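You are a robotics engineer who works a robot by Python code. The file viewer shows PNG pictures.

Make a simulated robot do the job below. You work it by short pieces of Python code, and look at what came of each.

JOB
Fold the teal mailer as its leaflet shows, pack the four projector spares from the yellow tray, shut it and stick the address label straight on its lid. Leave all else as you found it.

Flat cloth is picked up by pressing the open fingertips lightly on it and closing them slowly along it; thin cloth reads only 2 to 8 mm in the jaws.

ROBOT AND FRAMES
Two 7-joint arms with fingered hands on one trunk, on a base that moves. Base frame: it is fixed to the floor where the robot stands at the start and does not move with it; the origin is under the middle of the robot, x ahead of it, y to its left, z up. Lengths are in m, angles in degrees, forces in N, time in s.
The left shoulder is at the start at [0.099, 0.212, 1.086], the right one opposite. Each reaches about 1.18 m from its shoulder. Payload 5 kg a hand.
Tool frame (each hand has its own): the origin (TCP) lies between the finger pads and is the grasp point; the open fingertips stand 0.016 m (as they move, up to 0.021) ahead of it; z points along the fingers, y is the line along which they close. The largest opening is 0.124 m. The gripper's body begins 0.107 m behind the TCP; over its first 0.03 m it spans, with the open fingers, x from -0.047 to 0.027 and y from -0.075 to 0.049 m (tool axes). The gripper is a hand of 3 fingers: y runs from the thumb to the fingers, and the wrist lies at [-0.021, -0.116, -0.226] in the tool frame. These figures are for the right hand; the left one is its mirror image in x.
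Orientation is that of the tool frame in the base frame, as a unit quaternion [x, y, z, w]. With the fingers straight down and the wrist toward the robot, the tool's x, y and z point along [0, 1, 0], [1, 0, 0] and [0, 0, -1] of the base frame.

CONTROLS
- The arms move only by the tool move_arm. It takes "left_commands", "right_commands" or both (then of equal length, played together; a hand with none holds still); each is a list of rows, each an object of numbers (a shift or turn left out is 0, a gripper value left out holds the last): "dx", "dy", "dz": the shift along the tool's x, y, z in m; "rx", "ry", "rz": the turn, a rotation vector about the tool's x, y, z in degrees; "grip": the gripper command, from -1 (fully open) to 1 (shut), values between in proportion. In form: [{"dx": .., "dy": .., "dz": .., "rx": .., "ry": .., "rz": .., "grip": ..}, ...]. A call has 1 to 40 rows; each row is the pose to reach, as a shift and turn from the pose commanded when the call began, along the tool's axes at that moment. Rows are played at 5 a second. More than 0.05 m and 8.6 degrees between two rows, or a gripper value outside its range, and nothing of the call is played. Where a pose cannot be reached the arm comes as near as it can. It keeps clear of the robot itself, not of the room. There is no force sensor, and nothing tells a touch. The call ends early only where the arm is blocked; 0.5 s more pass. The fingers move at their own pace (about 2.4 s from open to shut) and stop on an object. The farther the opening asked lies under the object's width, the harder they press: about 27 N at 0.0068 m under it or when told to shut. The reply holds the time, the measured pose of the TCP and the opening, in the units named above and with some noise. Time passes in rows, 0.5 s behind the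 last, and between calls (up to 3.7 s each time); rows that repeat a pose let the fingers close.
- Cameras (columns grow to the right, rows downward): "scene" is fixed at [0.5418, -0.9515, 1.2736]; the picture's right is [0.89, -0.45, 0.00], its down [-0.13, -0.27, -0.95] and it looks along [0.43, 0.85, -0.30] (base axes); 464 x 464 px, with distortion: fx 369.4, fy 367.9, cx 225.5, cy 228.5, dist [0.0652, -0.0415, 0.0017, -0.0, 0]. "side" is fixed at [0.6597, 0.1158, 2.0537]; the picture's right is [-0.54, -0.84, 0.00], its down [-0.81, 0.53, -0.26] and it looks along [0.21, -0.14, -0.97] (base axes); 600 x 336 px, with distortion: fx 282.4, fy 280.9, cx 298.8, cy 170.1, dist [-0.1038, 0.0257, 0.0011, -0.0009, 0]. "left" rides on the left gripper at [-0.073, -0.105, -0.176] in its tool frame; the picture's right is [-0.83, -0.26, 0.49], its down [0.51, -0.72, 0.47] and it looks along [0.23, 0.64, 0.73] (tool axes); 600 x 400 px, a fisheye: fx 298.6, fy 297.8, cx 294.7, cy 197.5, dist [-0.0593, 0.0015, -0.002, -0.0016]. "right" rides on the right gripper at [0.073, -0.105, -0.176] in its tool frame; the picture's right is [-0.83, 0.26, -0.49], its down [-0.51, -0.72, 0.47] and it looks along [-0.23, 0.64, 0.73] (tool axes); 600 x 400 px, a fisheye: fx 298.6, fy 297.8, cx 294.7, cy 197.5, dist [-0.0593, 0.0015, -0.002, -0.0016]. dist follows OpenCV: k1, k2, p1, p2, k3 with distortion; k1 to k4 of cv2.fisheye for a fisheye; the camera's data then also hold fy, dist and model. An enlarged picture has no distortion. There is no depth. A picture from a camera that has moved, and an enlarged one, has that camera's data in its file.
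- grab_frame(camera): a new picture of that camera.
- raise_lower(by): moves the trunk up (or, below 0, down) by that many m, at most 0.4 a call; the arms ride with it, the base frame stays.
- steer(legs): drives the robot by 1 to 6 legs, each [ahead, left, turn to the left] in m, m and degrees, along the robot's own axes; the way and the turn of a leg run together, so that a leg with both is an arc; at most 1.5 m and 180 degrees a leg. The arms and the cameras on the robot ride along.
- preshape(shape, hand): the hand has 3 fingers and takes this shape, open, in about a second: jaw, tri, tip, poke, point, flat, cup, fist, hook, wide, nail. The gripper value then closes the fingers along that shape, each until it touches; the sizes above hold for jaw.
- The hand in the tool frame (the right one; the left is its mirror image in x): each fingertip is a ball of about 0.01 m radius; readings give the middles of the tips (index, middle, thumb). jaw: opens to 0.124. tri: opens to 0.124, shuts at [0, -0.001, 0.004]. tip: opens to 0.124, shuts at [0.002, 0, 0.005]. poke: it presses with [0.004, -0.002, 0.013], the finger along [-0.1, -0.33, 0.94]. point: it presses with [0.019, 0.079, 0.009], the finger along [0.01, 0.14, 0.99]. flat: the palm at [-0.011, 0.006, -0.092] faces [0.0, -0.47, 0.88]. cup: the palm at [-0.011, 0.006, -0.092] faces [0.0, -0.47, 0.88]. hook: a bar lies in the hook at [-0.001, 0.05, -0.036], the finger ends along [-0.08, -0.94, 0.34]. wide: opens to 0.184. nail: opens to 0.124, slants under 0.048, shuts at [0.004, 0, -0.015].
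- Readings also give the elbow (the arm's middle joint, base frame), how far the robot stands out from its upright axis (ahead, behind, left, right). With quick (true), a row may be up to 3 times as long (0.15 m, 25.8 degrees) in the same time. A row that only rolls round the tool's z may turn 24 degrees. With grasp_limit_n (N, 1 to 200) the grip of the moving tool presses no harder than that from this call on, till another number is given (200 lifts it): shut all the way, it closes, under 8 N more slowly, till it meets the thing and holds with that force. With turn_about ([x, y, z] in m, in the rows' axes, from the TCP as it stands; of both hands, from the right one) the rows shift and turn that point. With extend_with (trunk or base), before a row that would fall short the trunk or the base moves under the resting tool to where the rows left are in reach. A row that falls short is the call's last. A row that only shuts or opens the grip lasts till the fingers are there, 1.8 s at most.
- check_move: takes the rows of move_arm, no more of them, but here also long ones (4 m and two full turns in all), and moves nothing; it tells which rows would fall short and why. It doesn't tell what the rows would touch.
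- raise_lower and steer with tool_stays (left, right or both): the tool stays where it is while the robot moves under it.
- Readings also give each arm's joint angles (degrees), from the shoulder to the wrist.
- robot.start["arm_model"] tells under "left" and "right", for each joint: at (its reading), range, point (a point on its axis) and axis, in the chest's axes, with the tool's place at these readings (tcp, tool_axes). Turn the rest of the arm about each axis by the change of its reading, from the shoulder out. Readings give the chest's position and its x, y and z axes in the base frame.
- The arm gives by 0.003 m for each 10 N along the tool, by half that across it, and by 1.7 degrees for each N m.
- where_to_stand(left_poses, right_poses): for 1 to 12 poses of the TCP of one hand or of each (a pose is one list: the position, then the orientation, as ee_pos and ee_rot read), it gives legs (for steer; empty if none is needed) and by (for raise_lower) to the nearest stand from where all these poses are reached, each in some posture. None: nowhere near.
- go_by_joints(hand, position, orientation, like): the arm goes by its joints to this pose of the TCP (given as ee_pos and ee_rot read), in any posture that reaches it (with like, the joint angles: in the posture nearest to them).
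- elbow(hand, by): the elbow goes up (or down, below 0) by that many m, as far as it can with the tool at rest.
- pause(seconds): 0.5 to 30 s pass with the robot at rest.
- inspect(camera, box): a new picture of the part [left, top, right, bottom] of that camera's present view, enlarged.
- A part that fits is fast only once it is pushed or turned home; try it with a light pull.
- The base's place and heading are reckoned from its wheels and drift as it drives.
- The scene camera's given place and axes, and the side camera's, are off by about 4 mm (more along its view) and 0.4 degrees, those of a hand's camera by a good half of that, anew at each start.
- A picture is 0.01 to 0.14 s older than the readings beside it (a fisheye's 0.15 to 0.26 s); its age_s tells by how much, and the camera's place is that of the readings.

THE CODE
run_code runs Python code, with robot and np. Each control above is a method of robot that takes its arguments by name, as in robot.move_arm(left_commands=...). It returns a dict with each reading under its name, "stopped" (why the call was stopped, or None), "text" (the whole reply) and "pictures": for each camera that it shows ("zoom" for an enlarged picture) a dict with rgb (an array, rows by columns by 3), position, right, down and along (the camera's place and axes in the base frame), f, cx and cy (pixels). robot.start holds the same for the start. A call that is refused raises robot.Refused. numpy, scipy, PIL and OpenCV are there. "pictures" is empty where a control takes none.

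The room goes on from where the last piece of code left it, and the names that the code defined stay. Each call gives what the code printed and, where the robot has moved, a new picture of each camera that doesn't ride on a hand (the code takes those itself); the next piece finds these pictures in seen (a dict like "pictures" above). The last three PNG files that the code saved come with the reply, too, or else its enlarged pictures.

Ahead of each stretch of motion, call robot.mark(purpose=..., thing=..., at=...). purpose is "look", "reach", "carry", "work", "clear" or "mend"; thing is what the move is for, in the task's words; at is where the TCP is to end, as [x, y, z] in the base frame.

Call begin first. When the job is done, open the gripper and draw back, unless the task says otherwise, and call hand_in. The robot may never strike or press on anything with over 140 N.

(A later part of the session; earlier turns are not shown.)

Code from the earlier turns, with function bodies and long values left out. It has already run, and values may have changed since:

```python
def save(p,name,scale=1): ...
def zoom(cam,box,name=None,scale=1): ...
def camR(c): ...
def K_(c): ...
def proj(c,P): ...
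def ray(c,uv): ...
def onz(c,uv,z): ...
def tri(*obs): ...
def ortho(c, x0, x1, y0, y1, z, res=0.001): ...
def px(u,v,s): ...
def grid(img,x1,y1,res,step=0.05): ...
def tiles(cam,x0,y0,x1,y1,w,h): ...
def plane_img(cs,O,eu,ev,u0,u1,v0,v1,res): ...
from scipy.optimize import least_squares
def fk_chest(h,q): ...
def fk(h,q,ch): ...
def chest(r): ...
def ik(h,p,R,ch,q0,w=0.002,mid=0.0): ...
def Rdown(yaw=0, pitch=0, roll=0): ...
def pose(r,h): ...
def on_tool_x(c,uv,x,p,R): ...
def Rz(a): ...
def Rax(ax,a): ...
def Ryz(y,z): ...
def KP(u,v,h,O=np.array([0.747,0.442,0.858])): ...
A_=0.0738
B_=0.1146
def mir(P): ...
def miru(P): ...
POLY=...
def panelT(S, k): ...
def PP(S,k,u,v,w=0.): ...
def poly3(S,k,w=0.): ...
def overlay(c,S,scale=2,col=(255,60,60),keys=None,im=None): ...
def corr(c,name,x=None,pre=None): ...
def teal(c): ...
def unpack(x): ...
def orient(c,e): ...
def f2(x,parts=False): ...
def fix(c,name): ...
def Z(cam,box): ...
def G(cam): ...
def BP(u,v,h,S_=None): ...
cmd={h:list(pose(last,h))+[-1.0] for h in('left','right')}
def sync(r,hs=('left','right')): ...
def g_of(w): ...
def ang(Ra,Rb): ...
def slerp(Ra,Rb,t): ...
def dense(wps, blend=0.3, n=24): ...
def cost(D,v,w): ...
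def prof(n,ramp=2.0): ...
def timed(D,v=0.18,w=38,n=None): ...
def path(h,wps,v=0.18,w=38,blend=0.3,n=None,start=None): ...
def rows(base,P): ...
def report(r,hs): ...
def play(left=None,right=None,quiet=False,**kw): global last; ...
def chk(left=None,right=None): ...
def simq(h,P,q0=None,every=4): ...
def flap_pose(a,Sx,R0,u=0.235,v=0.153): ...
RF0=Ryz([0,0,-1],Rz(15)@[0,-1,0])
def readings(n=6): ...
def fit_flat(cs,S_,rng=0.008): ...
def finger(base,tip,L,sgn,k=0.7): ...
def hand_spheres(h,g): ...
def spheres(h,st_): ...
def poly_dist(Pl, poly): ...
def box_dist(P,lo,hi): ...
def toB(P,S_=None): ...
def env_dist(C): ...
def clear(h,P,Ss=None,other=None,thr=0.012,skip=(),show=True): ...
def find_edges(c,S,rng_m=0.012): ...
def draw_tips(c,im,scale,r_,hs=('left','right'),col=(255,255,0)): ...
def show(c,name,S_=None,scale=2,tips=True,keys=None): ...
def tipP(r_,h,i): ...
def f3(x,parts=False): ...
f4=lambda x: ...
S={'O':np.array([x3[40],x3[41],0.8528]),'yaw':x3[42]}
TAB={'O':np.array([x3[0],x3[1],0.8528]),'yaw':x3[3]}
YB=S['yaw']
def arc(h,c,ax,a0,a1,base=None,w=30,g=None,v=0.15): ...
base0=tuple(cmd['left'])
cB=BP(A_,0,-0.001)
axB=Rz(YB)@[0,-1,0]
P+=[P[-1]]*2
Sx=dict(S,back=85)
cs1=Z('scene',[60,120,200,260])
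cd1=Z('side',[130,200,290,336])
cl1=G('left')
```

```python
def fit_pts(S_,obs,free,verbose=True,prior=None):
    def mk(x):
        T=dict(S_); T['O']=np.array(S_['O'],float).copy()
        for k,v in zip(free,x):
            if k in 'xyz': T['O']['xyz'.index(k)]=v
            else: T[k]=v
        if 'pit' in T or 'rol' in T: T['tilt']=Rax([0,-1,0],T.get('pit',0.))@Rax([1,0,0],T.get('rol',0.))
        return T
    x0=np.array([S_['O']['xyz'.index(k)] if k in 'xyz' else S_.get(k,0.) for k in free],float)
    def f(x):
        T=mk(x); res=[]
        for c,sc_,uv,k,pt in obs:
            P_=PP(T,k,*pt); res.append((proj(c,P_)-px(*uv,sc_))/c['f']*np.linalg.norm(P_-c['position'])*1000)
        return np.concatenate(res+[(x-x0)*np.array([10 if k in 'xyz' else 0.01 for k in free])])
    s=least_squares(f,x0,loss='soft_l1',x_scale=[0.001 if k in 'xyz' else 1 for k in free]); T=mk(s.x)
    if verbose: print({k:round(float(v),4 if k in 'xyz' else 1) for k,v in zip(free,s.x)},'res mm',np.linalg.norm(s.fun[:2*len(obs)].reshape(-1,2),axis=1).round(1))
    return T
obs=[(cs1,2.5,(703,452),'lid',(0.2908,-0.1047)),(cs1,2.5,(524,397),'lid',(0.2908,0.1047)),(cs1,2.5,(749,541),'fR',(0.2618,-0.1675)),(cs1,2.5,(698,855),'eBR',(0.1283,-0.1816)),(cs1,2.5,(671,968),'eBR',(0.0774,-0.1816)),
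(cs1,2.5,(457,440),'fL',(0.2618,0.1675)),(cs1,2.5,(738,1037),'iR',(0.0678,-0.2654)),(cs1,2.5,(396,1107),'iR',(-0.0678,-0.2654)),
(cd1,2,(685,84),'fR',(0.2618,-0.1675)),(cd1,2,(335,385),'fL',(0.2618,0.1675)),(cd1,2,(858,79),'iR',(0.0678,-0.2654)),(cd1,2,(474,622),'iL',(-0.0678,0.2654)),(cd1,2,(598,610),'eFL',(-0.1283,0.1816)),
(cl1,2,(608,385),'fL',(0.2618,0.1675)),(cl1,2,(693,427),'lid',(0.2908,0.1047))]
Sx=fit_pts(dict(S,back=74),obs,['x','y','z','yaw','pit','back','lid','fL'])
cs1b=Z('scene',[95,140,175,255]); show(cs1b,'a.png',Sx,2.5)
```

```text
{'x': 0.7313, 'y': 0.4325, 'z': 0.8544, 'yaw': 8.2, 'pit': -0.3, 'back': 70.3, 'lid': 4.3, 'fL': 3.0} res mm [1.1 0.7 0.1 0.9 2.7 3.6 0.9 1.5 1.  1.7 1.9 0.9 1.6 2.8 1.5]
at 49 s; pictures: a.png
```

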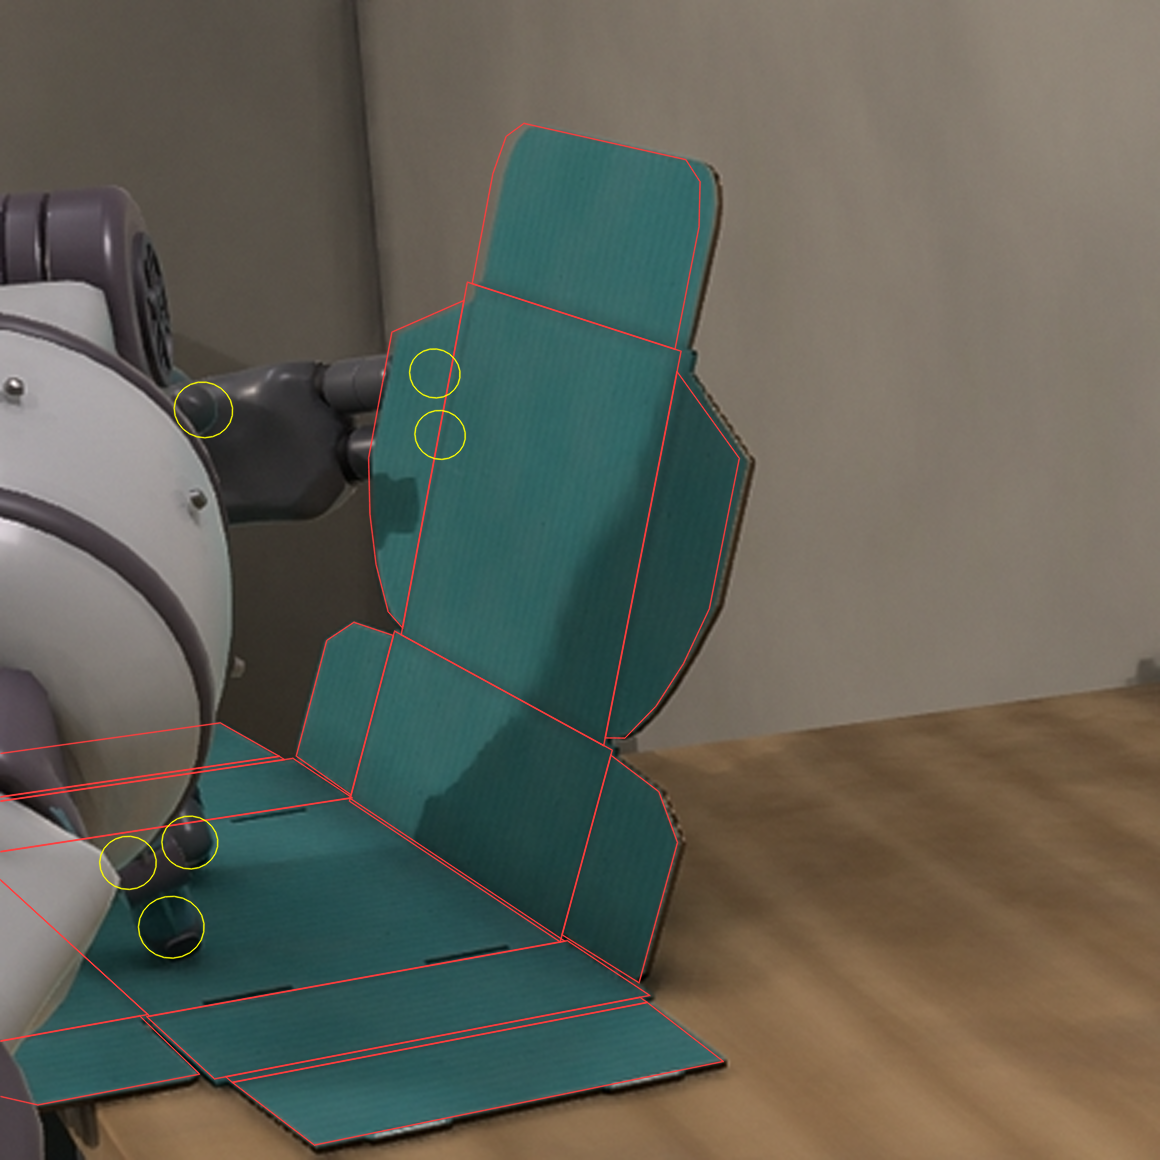

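```python
r=robot.pause(seconds=0.5); last=r; report(r,['left','right'])
cs2=Z('scene',[95,140,175,255]); show(cs2,'a.png',Sx,2.5)
cl2=Z('left',[220,140,420,300]); show(cl2,'b.png',Sx)
cd2=Z('side',[125,260,205,330]); show(cd2,'c.png',Sx)
```

```text
left pos [0.7958 0.5922 1.0098] err mm [ 0.5 -2.2 -0.2] deg [ 0.  -0.1 -0.2] w 0.0834 q [24.2, 22.2, 21.8, 97.7, 114.6, -60.8, 23.5] 
   tips [[-0.0083, 0.0517, 0.0047], [0.0158, 0.0521, 0.0041], [0.0, -0.0542, 0.0031]]
right pos [0.694  0.4192 0.8697] err mm [0.4 0.7 2.9] deg [ 0.1 -0.2  0.2] w 0.0711 q [67.0, 20.2, -64.1, 114.1, 47.5, -70.4, -15.1] 
   tips [[0.0074, 0.0466, 0.0051], [-0.0159, 0.0465, 0.0051], [0.0002, -0.0461, 0.0034]]
at 49 s; pictures: scene, side, a.png, b.png, c.png
```

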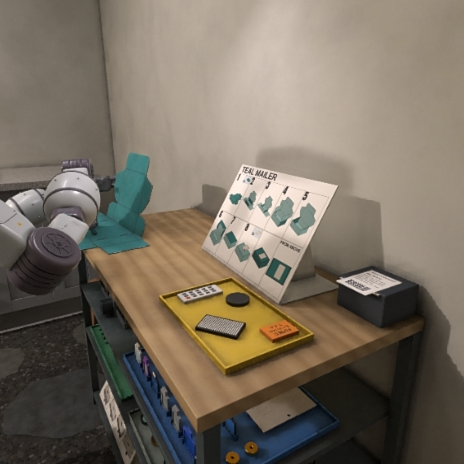

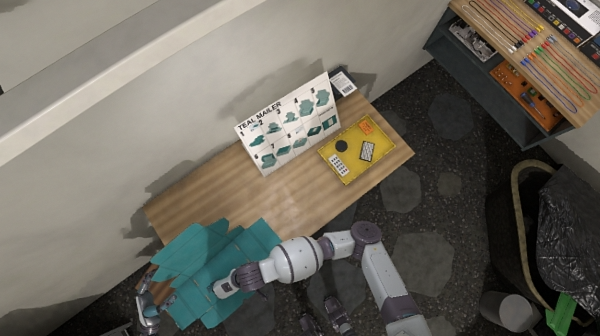

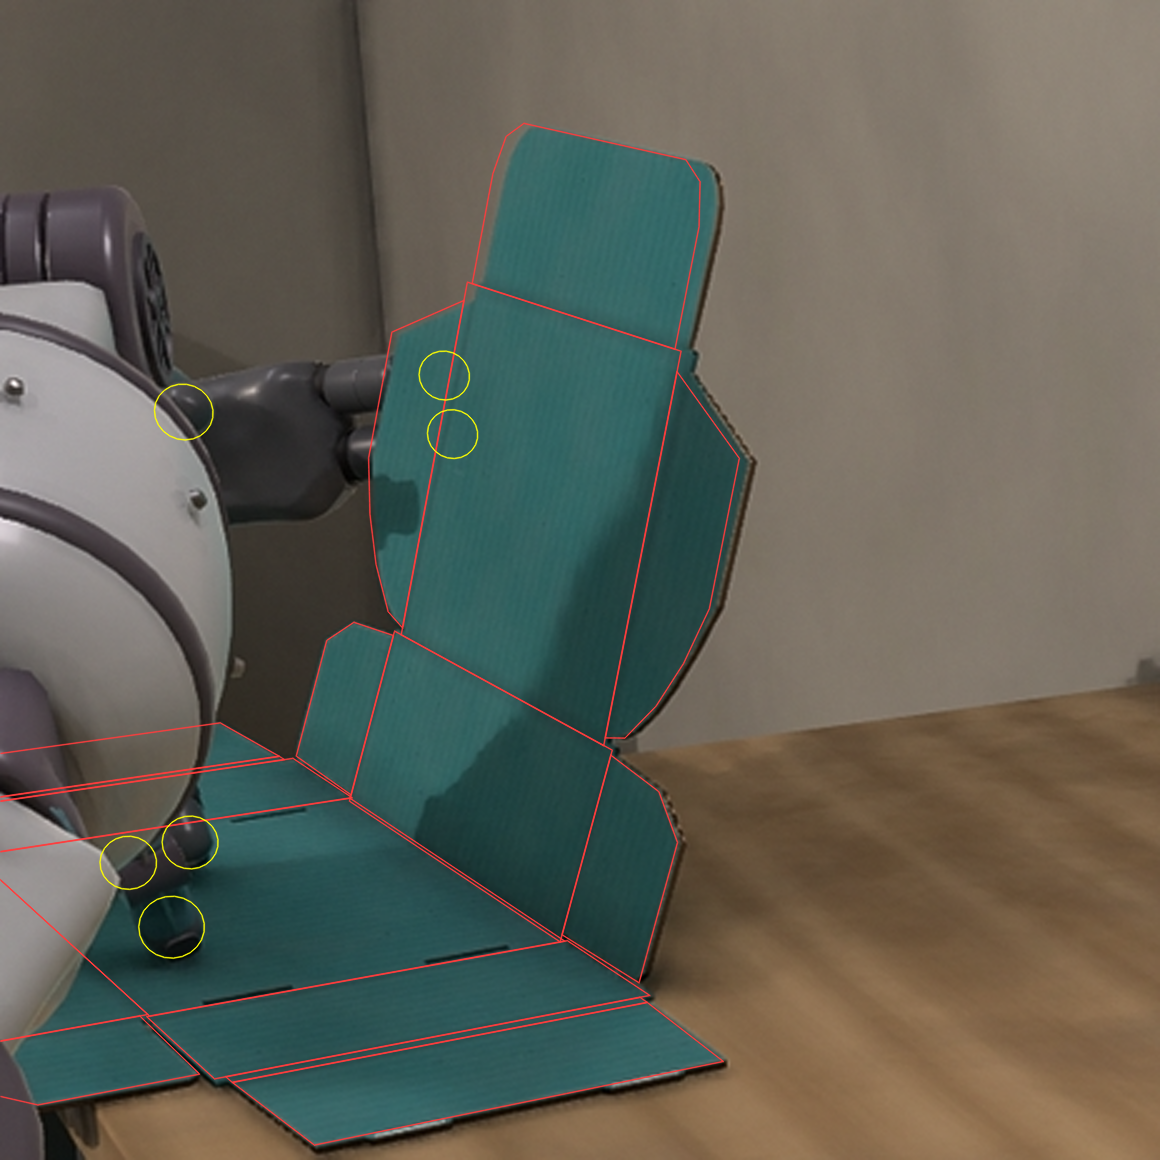

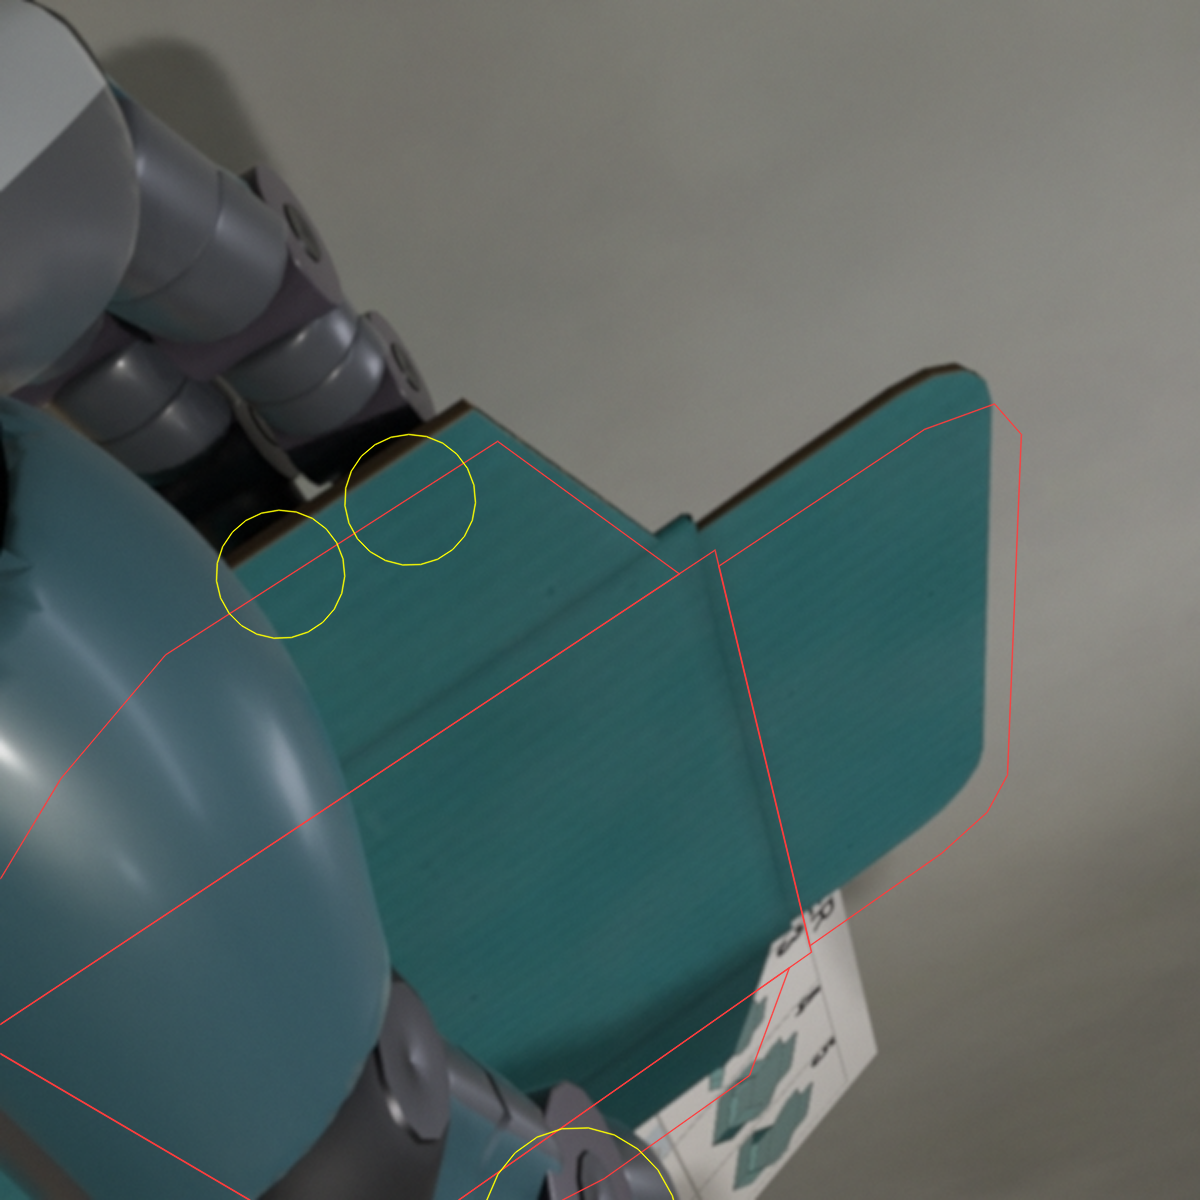

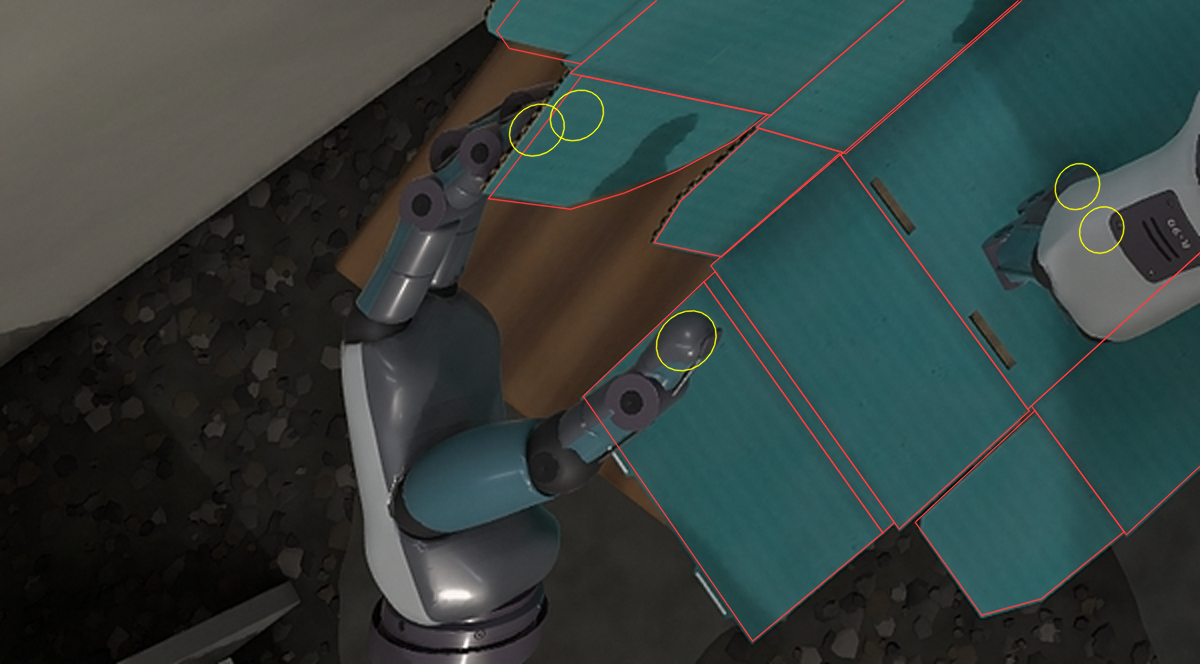

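```python
S={'O':np.array([0.7313,0.4325,0.8528]),'yaw':8.2}; YB=S['yaw']
TH=lambda h,g: hand_spheres(h,g)[0][hand_spheres(h,g)[2].index('thT')]
def tip_of(h,g,nm): C,_,n=hand_spheres(h,g); return C[n.index(nm)]
for yw,pt in ((30,50),(45,50),(45,60),(30,60),(60,55)):
    R=Rdown(YB+yw,pt); p=BP(-0.04,0.0,0.012)-R@TH('right',1)
    C,rad,nm=spheres('right',(p,R,1)); mx=None
    for a in np.arange(110,160,2):
        Si=dict(S,back=a); dm=min((poly_dist((C-panelT(Si,k)[1])@panelT(Si,k)[0],POLY[k])-rad).min() for k in('back','lid','tuck','fR','eBR'))
        if dm<0.004: mx=a; break
    q,e,er,pts=ik('right',p,R,chest(last),last['right_joint angles']); print(yw,pt,mx,q.round(0),round(e,4),pts[3].round(2)); clear('right',[(p,R,1)],S)
```

```text
30 50 134 [ 14.   1. -33. 120.  13. -26. -16.] 0.0 [0.15 0.04 0.8 ]
right 1 rows: base/th2 3@0, base/th3 3@0, base/thT 1@0, front/th2 5@0, table/th2 5@0, table/th3 5@0, table/thT 3@0
45 50 132 [ 27.  17. -41. 118.  33. -23. -15.] 0.0 [ 0.26 -0.09  0.82]
right 1 rows: base/th2 3@0, base/th3 3@0, base/thT 1@0, front/th2 8@0, table/th2 5@0, table/th3 5@0, table/thT 3@0
45 60 134 [ 29.  22. -46. 114.  41.  -5. -21.] 0.0 [ 0.27 -0.12  0.83]
right 1 rows: base/th1 8@0, base/th2 -2@0, base/th3 1@0, base/thT 1@0, front/th1 1@0, front/th2 1@0, table/th1 3@0, table/th2 -0@0, table/th3 3@0, table/thT 3@0
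30 60 136 [ 13.   5. -34. 117.  26. -10. -27.] 0.0 [0.15 0.01 0.8 ]
right 1 rows: base/th2 -2@0, base/th3 1@0, base/thT 1@0, front/th1 1@0, front/th2 1@0, table/th1 4@0, table/th2 -0@0, table/th3 3@0, table/thT 3@0
60 55 132 [ 31.  18. -37. 111.  84. -29. -61.] 0.0 [ 0.29 -0.09  0.83]
right 1 rows: base/th1 8@0, base/th2 0@0, base/th3 2@0, base/thT 1@0, front/th1 8@0, front/th2 8@0, table/drum 8@0, table/th1 10@0, table/th2 2@0, table/th3 4@0, table/thT 3@0
at 49 s; pictures: none, as the robot has not moved
```

```python
p,R=pose(last,'left')
for n,uv,xx in [('thMCP',(548,467),-0.012),('thIP',(631,402),-0.011),('thtip',(686,341),0),('thCMC',(430,495),0),('iPIP',(421,205),-0.02),('iDIP',(479,152),-0.02),('iMCP',(378,322),-0.008),('mPIP',(452,150),0.008)]: print(n,on_tool_x(cd2,px(*uv,2),xx,p,R))
for nm,b,t,L,s_ in (('idx',(0.008,0.03,-0.092),(0.0085,0.052,0.0045),(.052,.032,.021),1),('th',(0,-0.037,-0.113),(0,-0.054,0.0035),(.0505,.044,.029),-1)): print(finger(b,t,L,s_))
Rs=Rdown(YB+10,1.0,0); hold2=BP(0.0,-0.23,0.8665-S['O'][2])
PR=path('right',[(cmd['right'][0]+[0,0,0.035],),(hold2+[0,0,0.04],Rs),(hold2+[0,0,0.012],)],blend=0.4)
PR+=path('right',[(hold2,)],v=0.03,start=PR[-1])
clear('right',PR,dict(S,back=70,lid=3)); 
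cB=BP(A_,0,-0.001); axB=Rz(YB)@[0,-1,0]; base1=(cmd['left'][0],cmd['left'][1],1.0)
P=arc('left',cB,axB,0,50,base1)
Ss=[dict(S,back=a) for a in 86+50*prof(len(P))]
clear('left',P,Ss,[PR[-1]],thr=0.02,skip=('fL',)); clear('right',[PR[-1]]*len(P),Ss,thr=0.02,skip=('table','iR')); simq('left',P); simq('right',PR)
```

```text
thMCP [-0.012  -0.0568 -0.0675]
thIP [-0.011  -0.0599 -0.0225]
thtip [ 0.     -0.0545  0.0029]
thCMC [ 0.     -0.0296 -0.13  ]
iPIP [-0.02    0.0581 -0.0469]
iDIP [-0.02    0.0577 -0.0125]
iMCP [-0.008   0.0377 -0.1019]
mPIP [ 0.008   0.0758 -0.0461]
[[ 0.008   0.03   -0.092 ]
 [ 0.0082  0.0571 -0.0475]
 [ 0.0083  0.0585 -0.0155]
 [ 0.0085  0.052   0.0045]]
[[ 0.     -0.037  -0.113 ]
 [ 0.     -0.0607 -0.0684]
 [ 0.     -0.0621 -0.0244]
 [ 0.     -0.054   0.0035]]
right 17 rows: iR/idx3 9@16, iR/idxT 0@16, iR/mid3 8@16, iR/midT -0@16, iR/thT -1@16, sR/idxT 10@16, table/idx3 11@16, table/idxT 2@16, table/mid3 10@16, table/midT 2@16, table/thT 1@16
left 10 rows: iL/flange 9@9, iL/palm 20@9
right 10 rows: eBR/idx1 20@3, eBR/idx2 17@6, eBR/idx3 20@9, oR/idxT 16@0, sR/idx3 16@0, sR/idxT 10@0
0 [0.787 0.593 1.01 ] [ 24.  21.  23.  98. 116. -62.  20.] 0.0 0.0 elbow [0.24 0.64 0.84]
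4 [0.724 0.584 0.999] [ 24.  13.  29.  96. 125. -75.  -5.] 0.0 0.0 elbow [0.24 0.58 0.82]
8 [0.674 0.577 0.966] [ 26.   9.  33.  90. 131. -91. -26.] 0.0 0.0 elbow [0.25 0.55 0.81]
9 [0.671 0.576 0.963] [ 26.   9.  33.  90. 131. -92. -28.] 0.0 0.0 elbow [0.25 0.55 0.81]
0 [0.694 0.419 0.883] [ 68.  20. -64. 115.  48. -72. -14.] 0.0 0.0 elbow [ 0.54 -0.1   0.96]
4 [0.719 0.34  0.904] [ 63.  25. -56. 121.  38. -77.   7.] 0.0 0.0 elbow [ 0.5  -0.15  0.95]
8 [0.748 0.254 0.905] [ 57.  29. -48. 124.  29. -85.  27.] 0.0 0.0 elbow [ 0.46 -0.18  0.94]
12 [0.764 0.205 0.879] [ 53.  31. -44. 123.  24. -87.  37.] 0.0 0.0 elbow [ 0.43 -0.19  0.93]
16 [0.764 0.205 0.866] [ 52.  31. -44. 123.  23. -86.  37.] 0.0 0.0 elbow [ 0.43 -0.19  0.92]
at 49 s; pictures: none, as the robot has not moved
```

```python
robot.mark(purpose='reach',thing='teal mailer (hold it by the right side panel)',at=[float(a) for a in hold2])
PL=[tuple(cmd['left'])]*(len(PR)-2)+[(cmd['left'][0],cmd['left'][1],g) for g in (-0.2,0.0)]
r=play(PL,PR)
P=arc('left',cB,axB,0,47,base1)
robot.mark(purpose='work',thing='teal mailer: back wall',at=[float(a) for a in P[-1][0]])
r=play(left=[base1]+P,grasp_limit_n=14)
Sx=dict(S,back=130,lid=3)
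cs1=Z('scene',[50,140,170,260]); cd1=Z('side',[140,215,290,336]); cr1=G('right')
show(cs1,'a.png',Sx,2.5); show(cd1,'b.png',Sx); show(cr1,'c.png',Sx)
```

```text
t 53.0 rows 17
left pos [0.7962 0.594  1.0096] err mm [ 0.9 -0.4 -0.4] deg [ 0.  -0.1 -0.2] w 0.0693 q [24.2, 22.2, 21.8, 97.6, 114.6, -60.8, 23.4] 
   tips [[-0.0075, 0.0475, 0.0045], [0.0149, 0.0447, 0.0046], [0.0002, -0.0437, 0.0027]]
right pos [0.7634 0.2044 0.8696] err mm [-0.7 -0.5  3.1] deg [-0.4  0.3  0.2] w 0.0736 q [52.5, 31.1, -44.5, 122.5, 23.1, -85.9, 37.0] 
   tips [[0.008, 0.0464, 0.0052], [-0.0159, 0.0465, 0.0051], [0.0002, -0.0484, 0.0032]]
t 56.9 rows 11
left pos [0.6778 0.5758 0.9722] err mm [ 0.9 -1.6  3.3] deg [ 0.  -0.1  0.2] w 0.0085 q [23.9, 11.4, 29.6, 91.0, 133.6, -87.4, -27.0] 
   tips [[-0.0077, 0.0131, 0.0043], [0.0162, 0.0107, 0.0047], [-0.0025, -0.0068, 0.0012]]
at 57 s; pictures: scene, side, a.png, b.png, c.png
```

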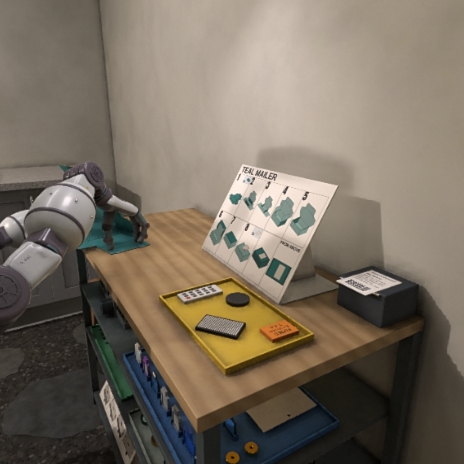

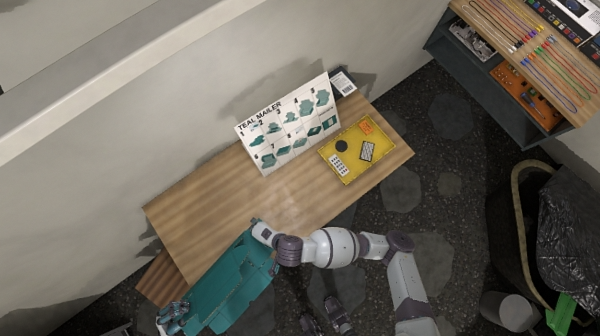

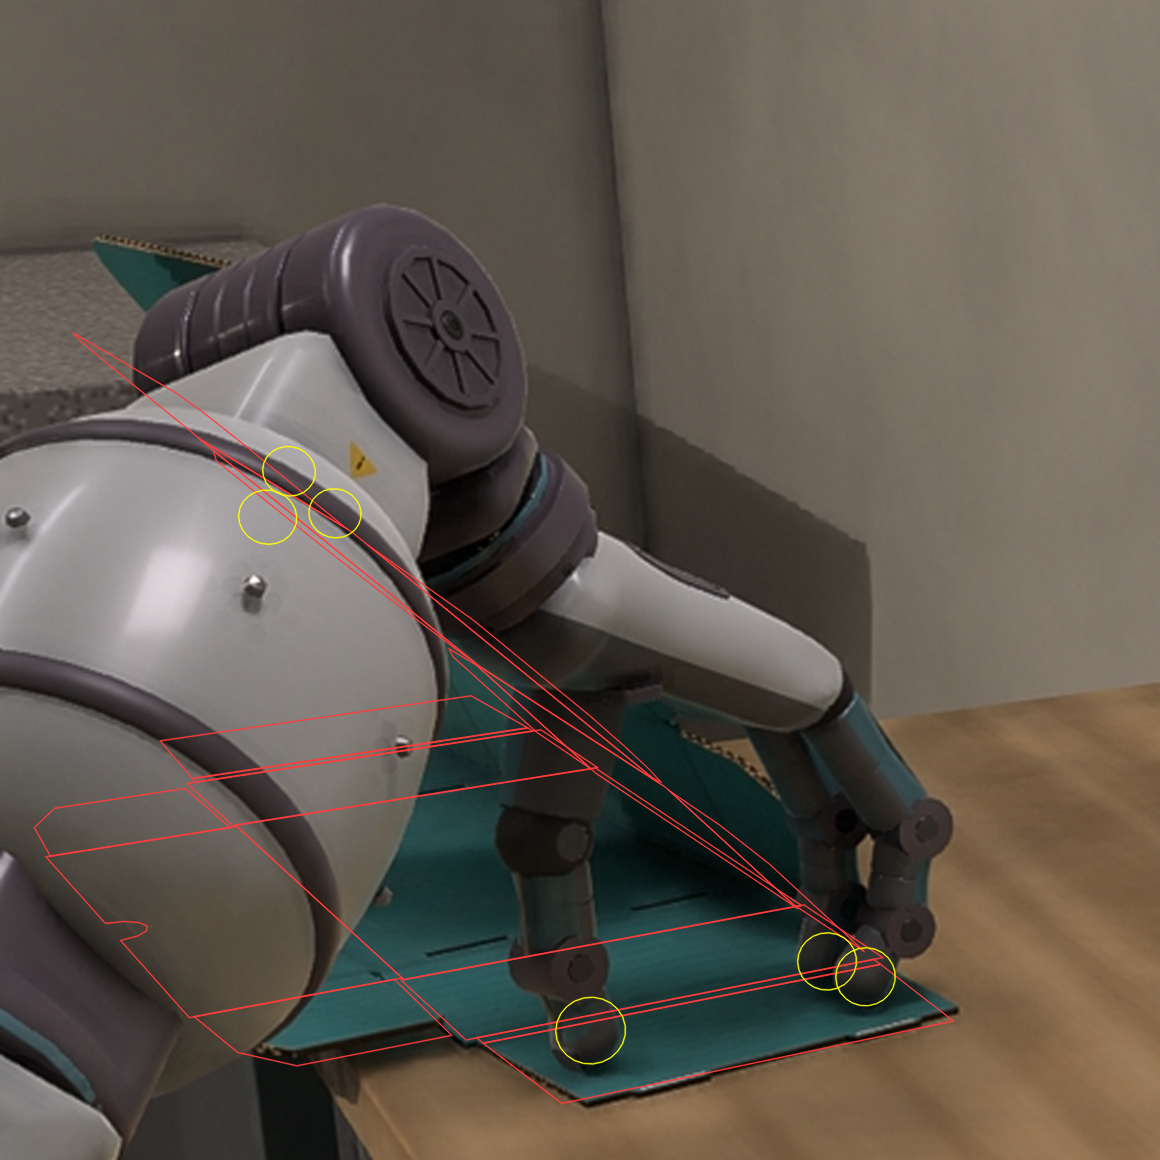

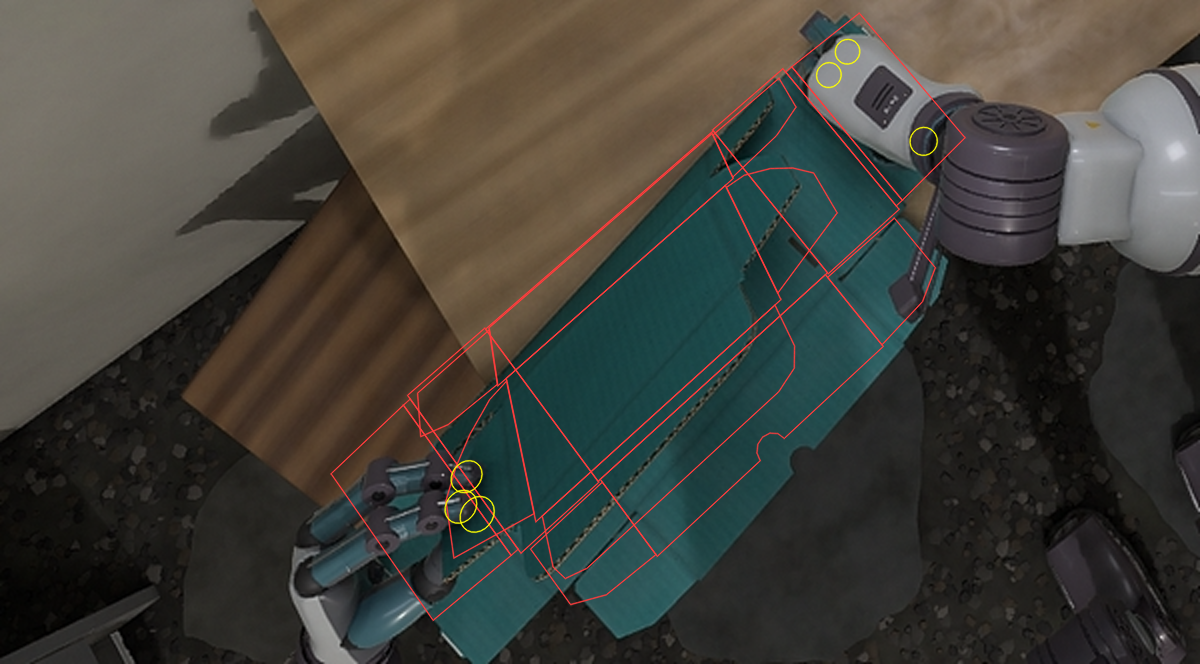

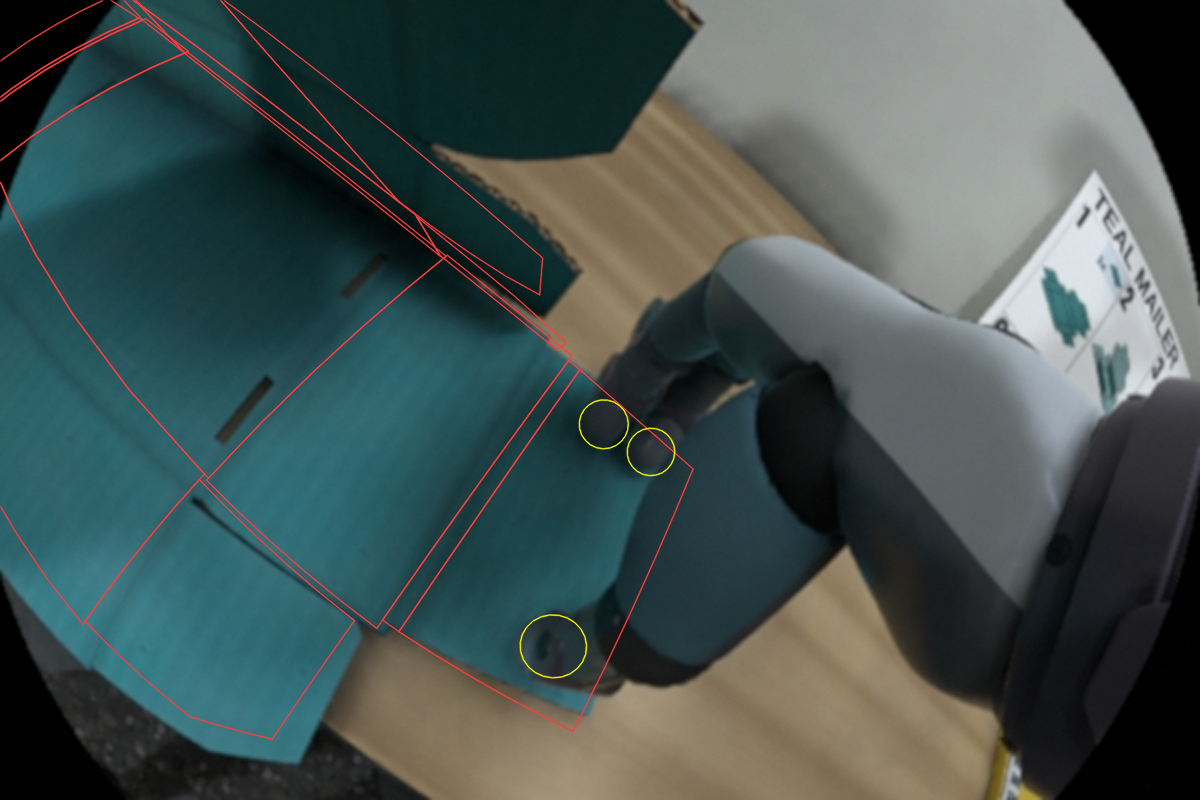

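```python
obs=[(cs1,2.5,(957,1008),'iR',(0.0678,-0.2654)),(cs1,2.5,(587,1101),'iR',(-0.0678,-0.2654)),
(cd1,2,(618,637),'eFL',(-0.1283,0.1816)),(cd1,2,(578,592),'eFL',(-0.0774,0.1816)),(cd1,2,(698,580),'front',(-0.1458,0.1125)),(cd1,2,(905,345),'front',(-0.1458,-0.1125)),(cd1,2,(800,184),'fR',(0.2618,-0.1675)),(cd1,2,(742,283),'lid',(0.2908,-0.1047)),(cd1,2,(773,101),'eBR',(0.1283,-0.1816)),
(cr1,2,(196,500),'base',(-0.0755,-0.1135)),(cr1,2,(299,762),'eFR',(-0.1283,-0.1816)),(cr1,2,(577,272),'eBR',(0.1283,-0.1816)),(cr1,2,(698,25),'fR',(0.2618,-0.1675)),(cr1,2,(612,151),'fR',(0.2088,-0.1675)),(cr1,2,(590,714),'iR',(-0.0678,-0.2654))]
Sx=fit_pts(dict(S,back=120,yaw=14),obs,['x','y','z','yaw','pit','rol','back','lid','oR'])
show(cs1,'a.png',Sx,2.5); show(Z('side',[140,215,300,336]),'b.png',Sx); show(G('left'),'c.png',Sx)
for k,pt in (('base',(-A_,B_)),('base',(-A_,-B_)),('base',(A_,B_))): print(toB(PP(Sx,k,*pt),TAB))
```

```text
{'x': 0.7083, 'y': 0.4317, 'z': 0.8586, 'yaw': 14.8, 'pit': -0.1, 'rol': -1.7, 'back': 112.2, 'lid': 12.2, 'oR': -5.3} res mm [0.3 0.6 1.2 6.6 1.4 2.6 4.  2.4 3.2 0.9 1.6 2.1 0.1 0.5 1.2]
[-0.1749  0.2493  0.0024]
[-0.1306  0.0246  0.0093]
[-0.03    0.2779  0.0022]
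at 57 s; pictures: a.png, b.png, c.png
```

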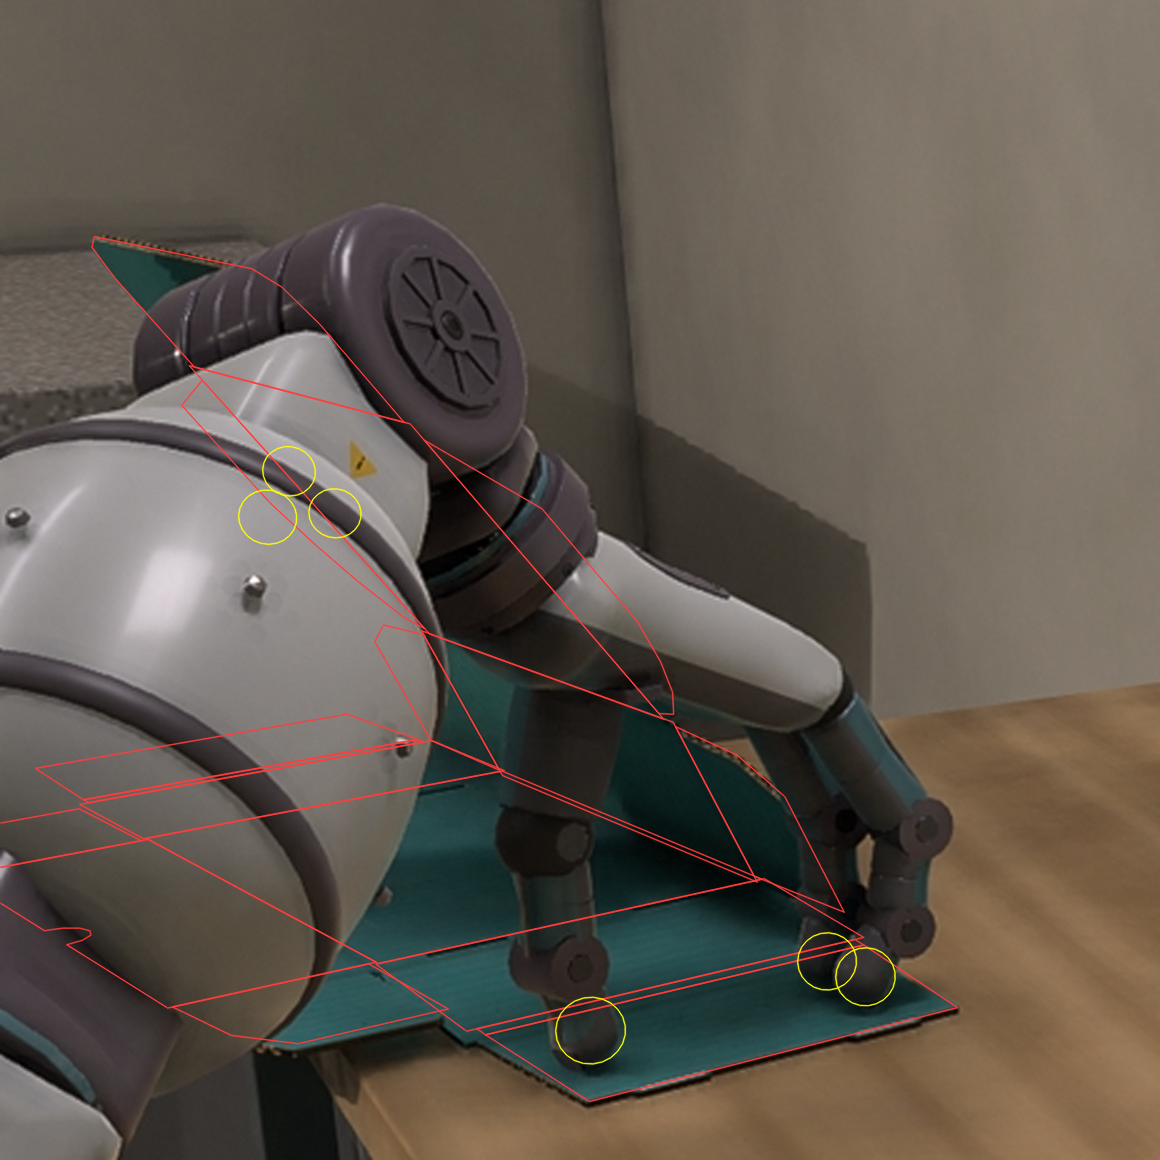

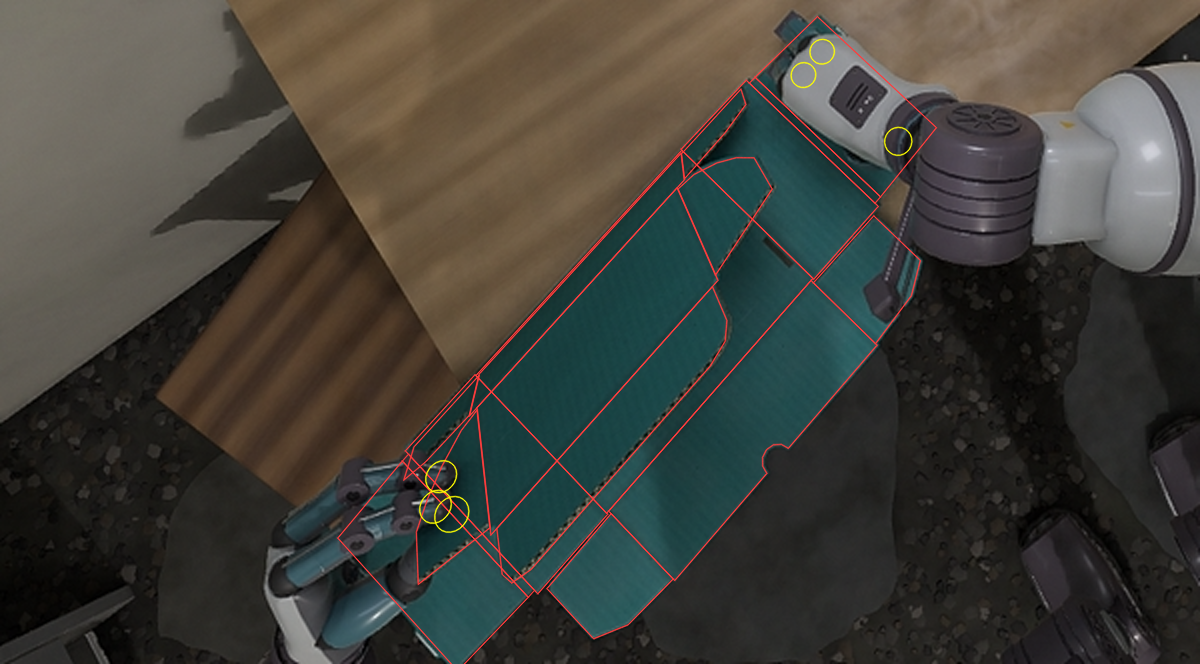

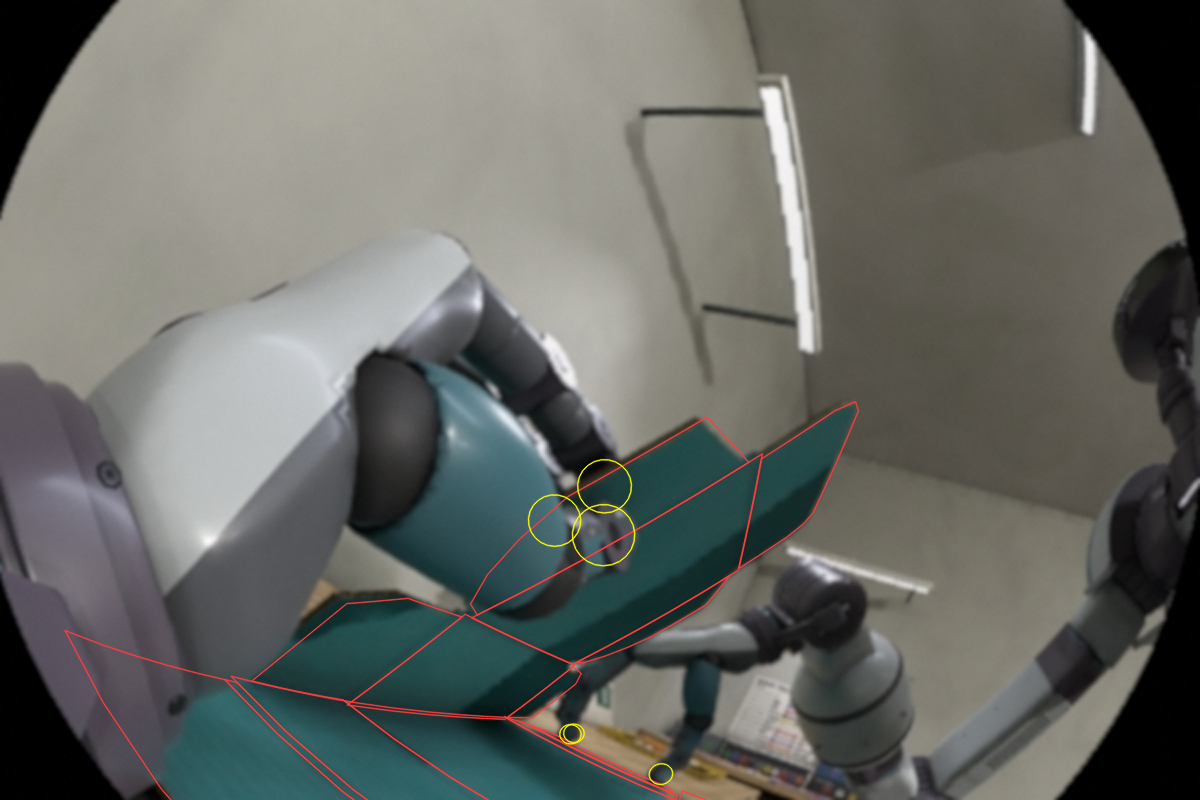

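```python
S=dict(O=np.array([0.7083,0.4317,0.8528]),yaw=14.8); YB=S['yaw']
cB=BP(A_,0,0.001); axB=Rz(YB)@[0,-1,0]
P=arc('left',cB,axB,0,-45,w=24)
P=[(p,R,1+(g_of(0.08)-1)*np.clip((i-1)/(len(P)-4),0,1)) for i,(p,R,g) in enumerate(P)]; P+=[P[-1]]*2
robot.mark(purpose='mend',thing='teal mailer: back wall (blank slid)',at=[float(a) for a in P[-1][0]])
r=play(left=P)
Sx=dict(S,back=77)
cs1=Z('scene',[70,140,190,260]); cd1=Z('side',[140,215,300,336]); cr1=G('right')
show(cs1,'a.png',Sx,2.5); show(cd1,'b.png',Sx); show(cr1,'c.png',Sx)
```

```text
t 59.9 rows 13
left pos [0.7759 0.6032 0.9835] err mm [1.4 0.  0.9] deg [-0.1 -0.  -0. ] w 0.0779 q [20.3, 21.6, 21.1, 95.7, 124.0, -58.5, 14.4] 
   tips [[-0.0089, 0.0503, 0.0047], [0.0164, 0.0488, 0.0054], [-0.0006, -0.051, 0.0028]]
at 60 s; pictures: scene, side, a.png, b.png, c.png
```

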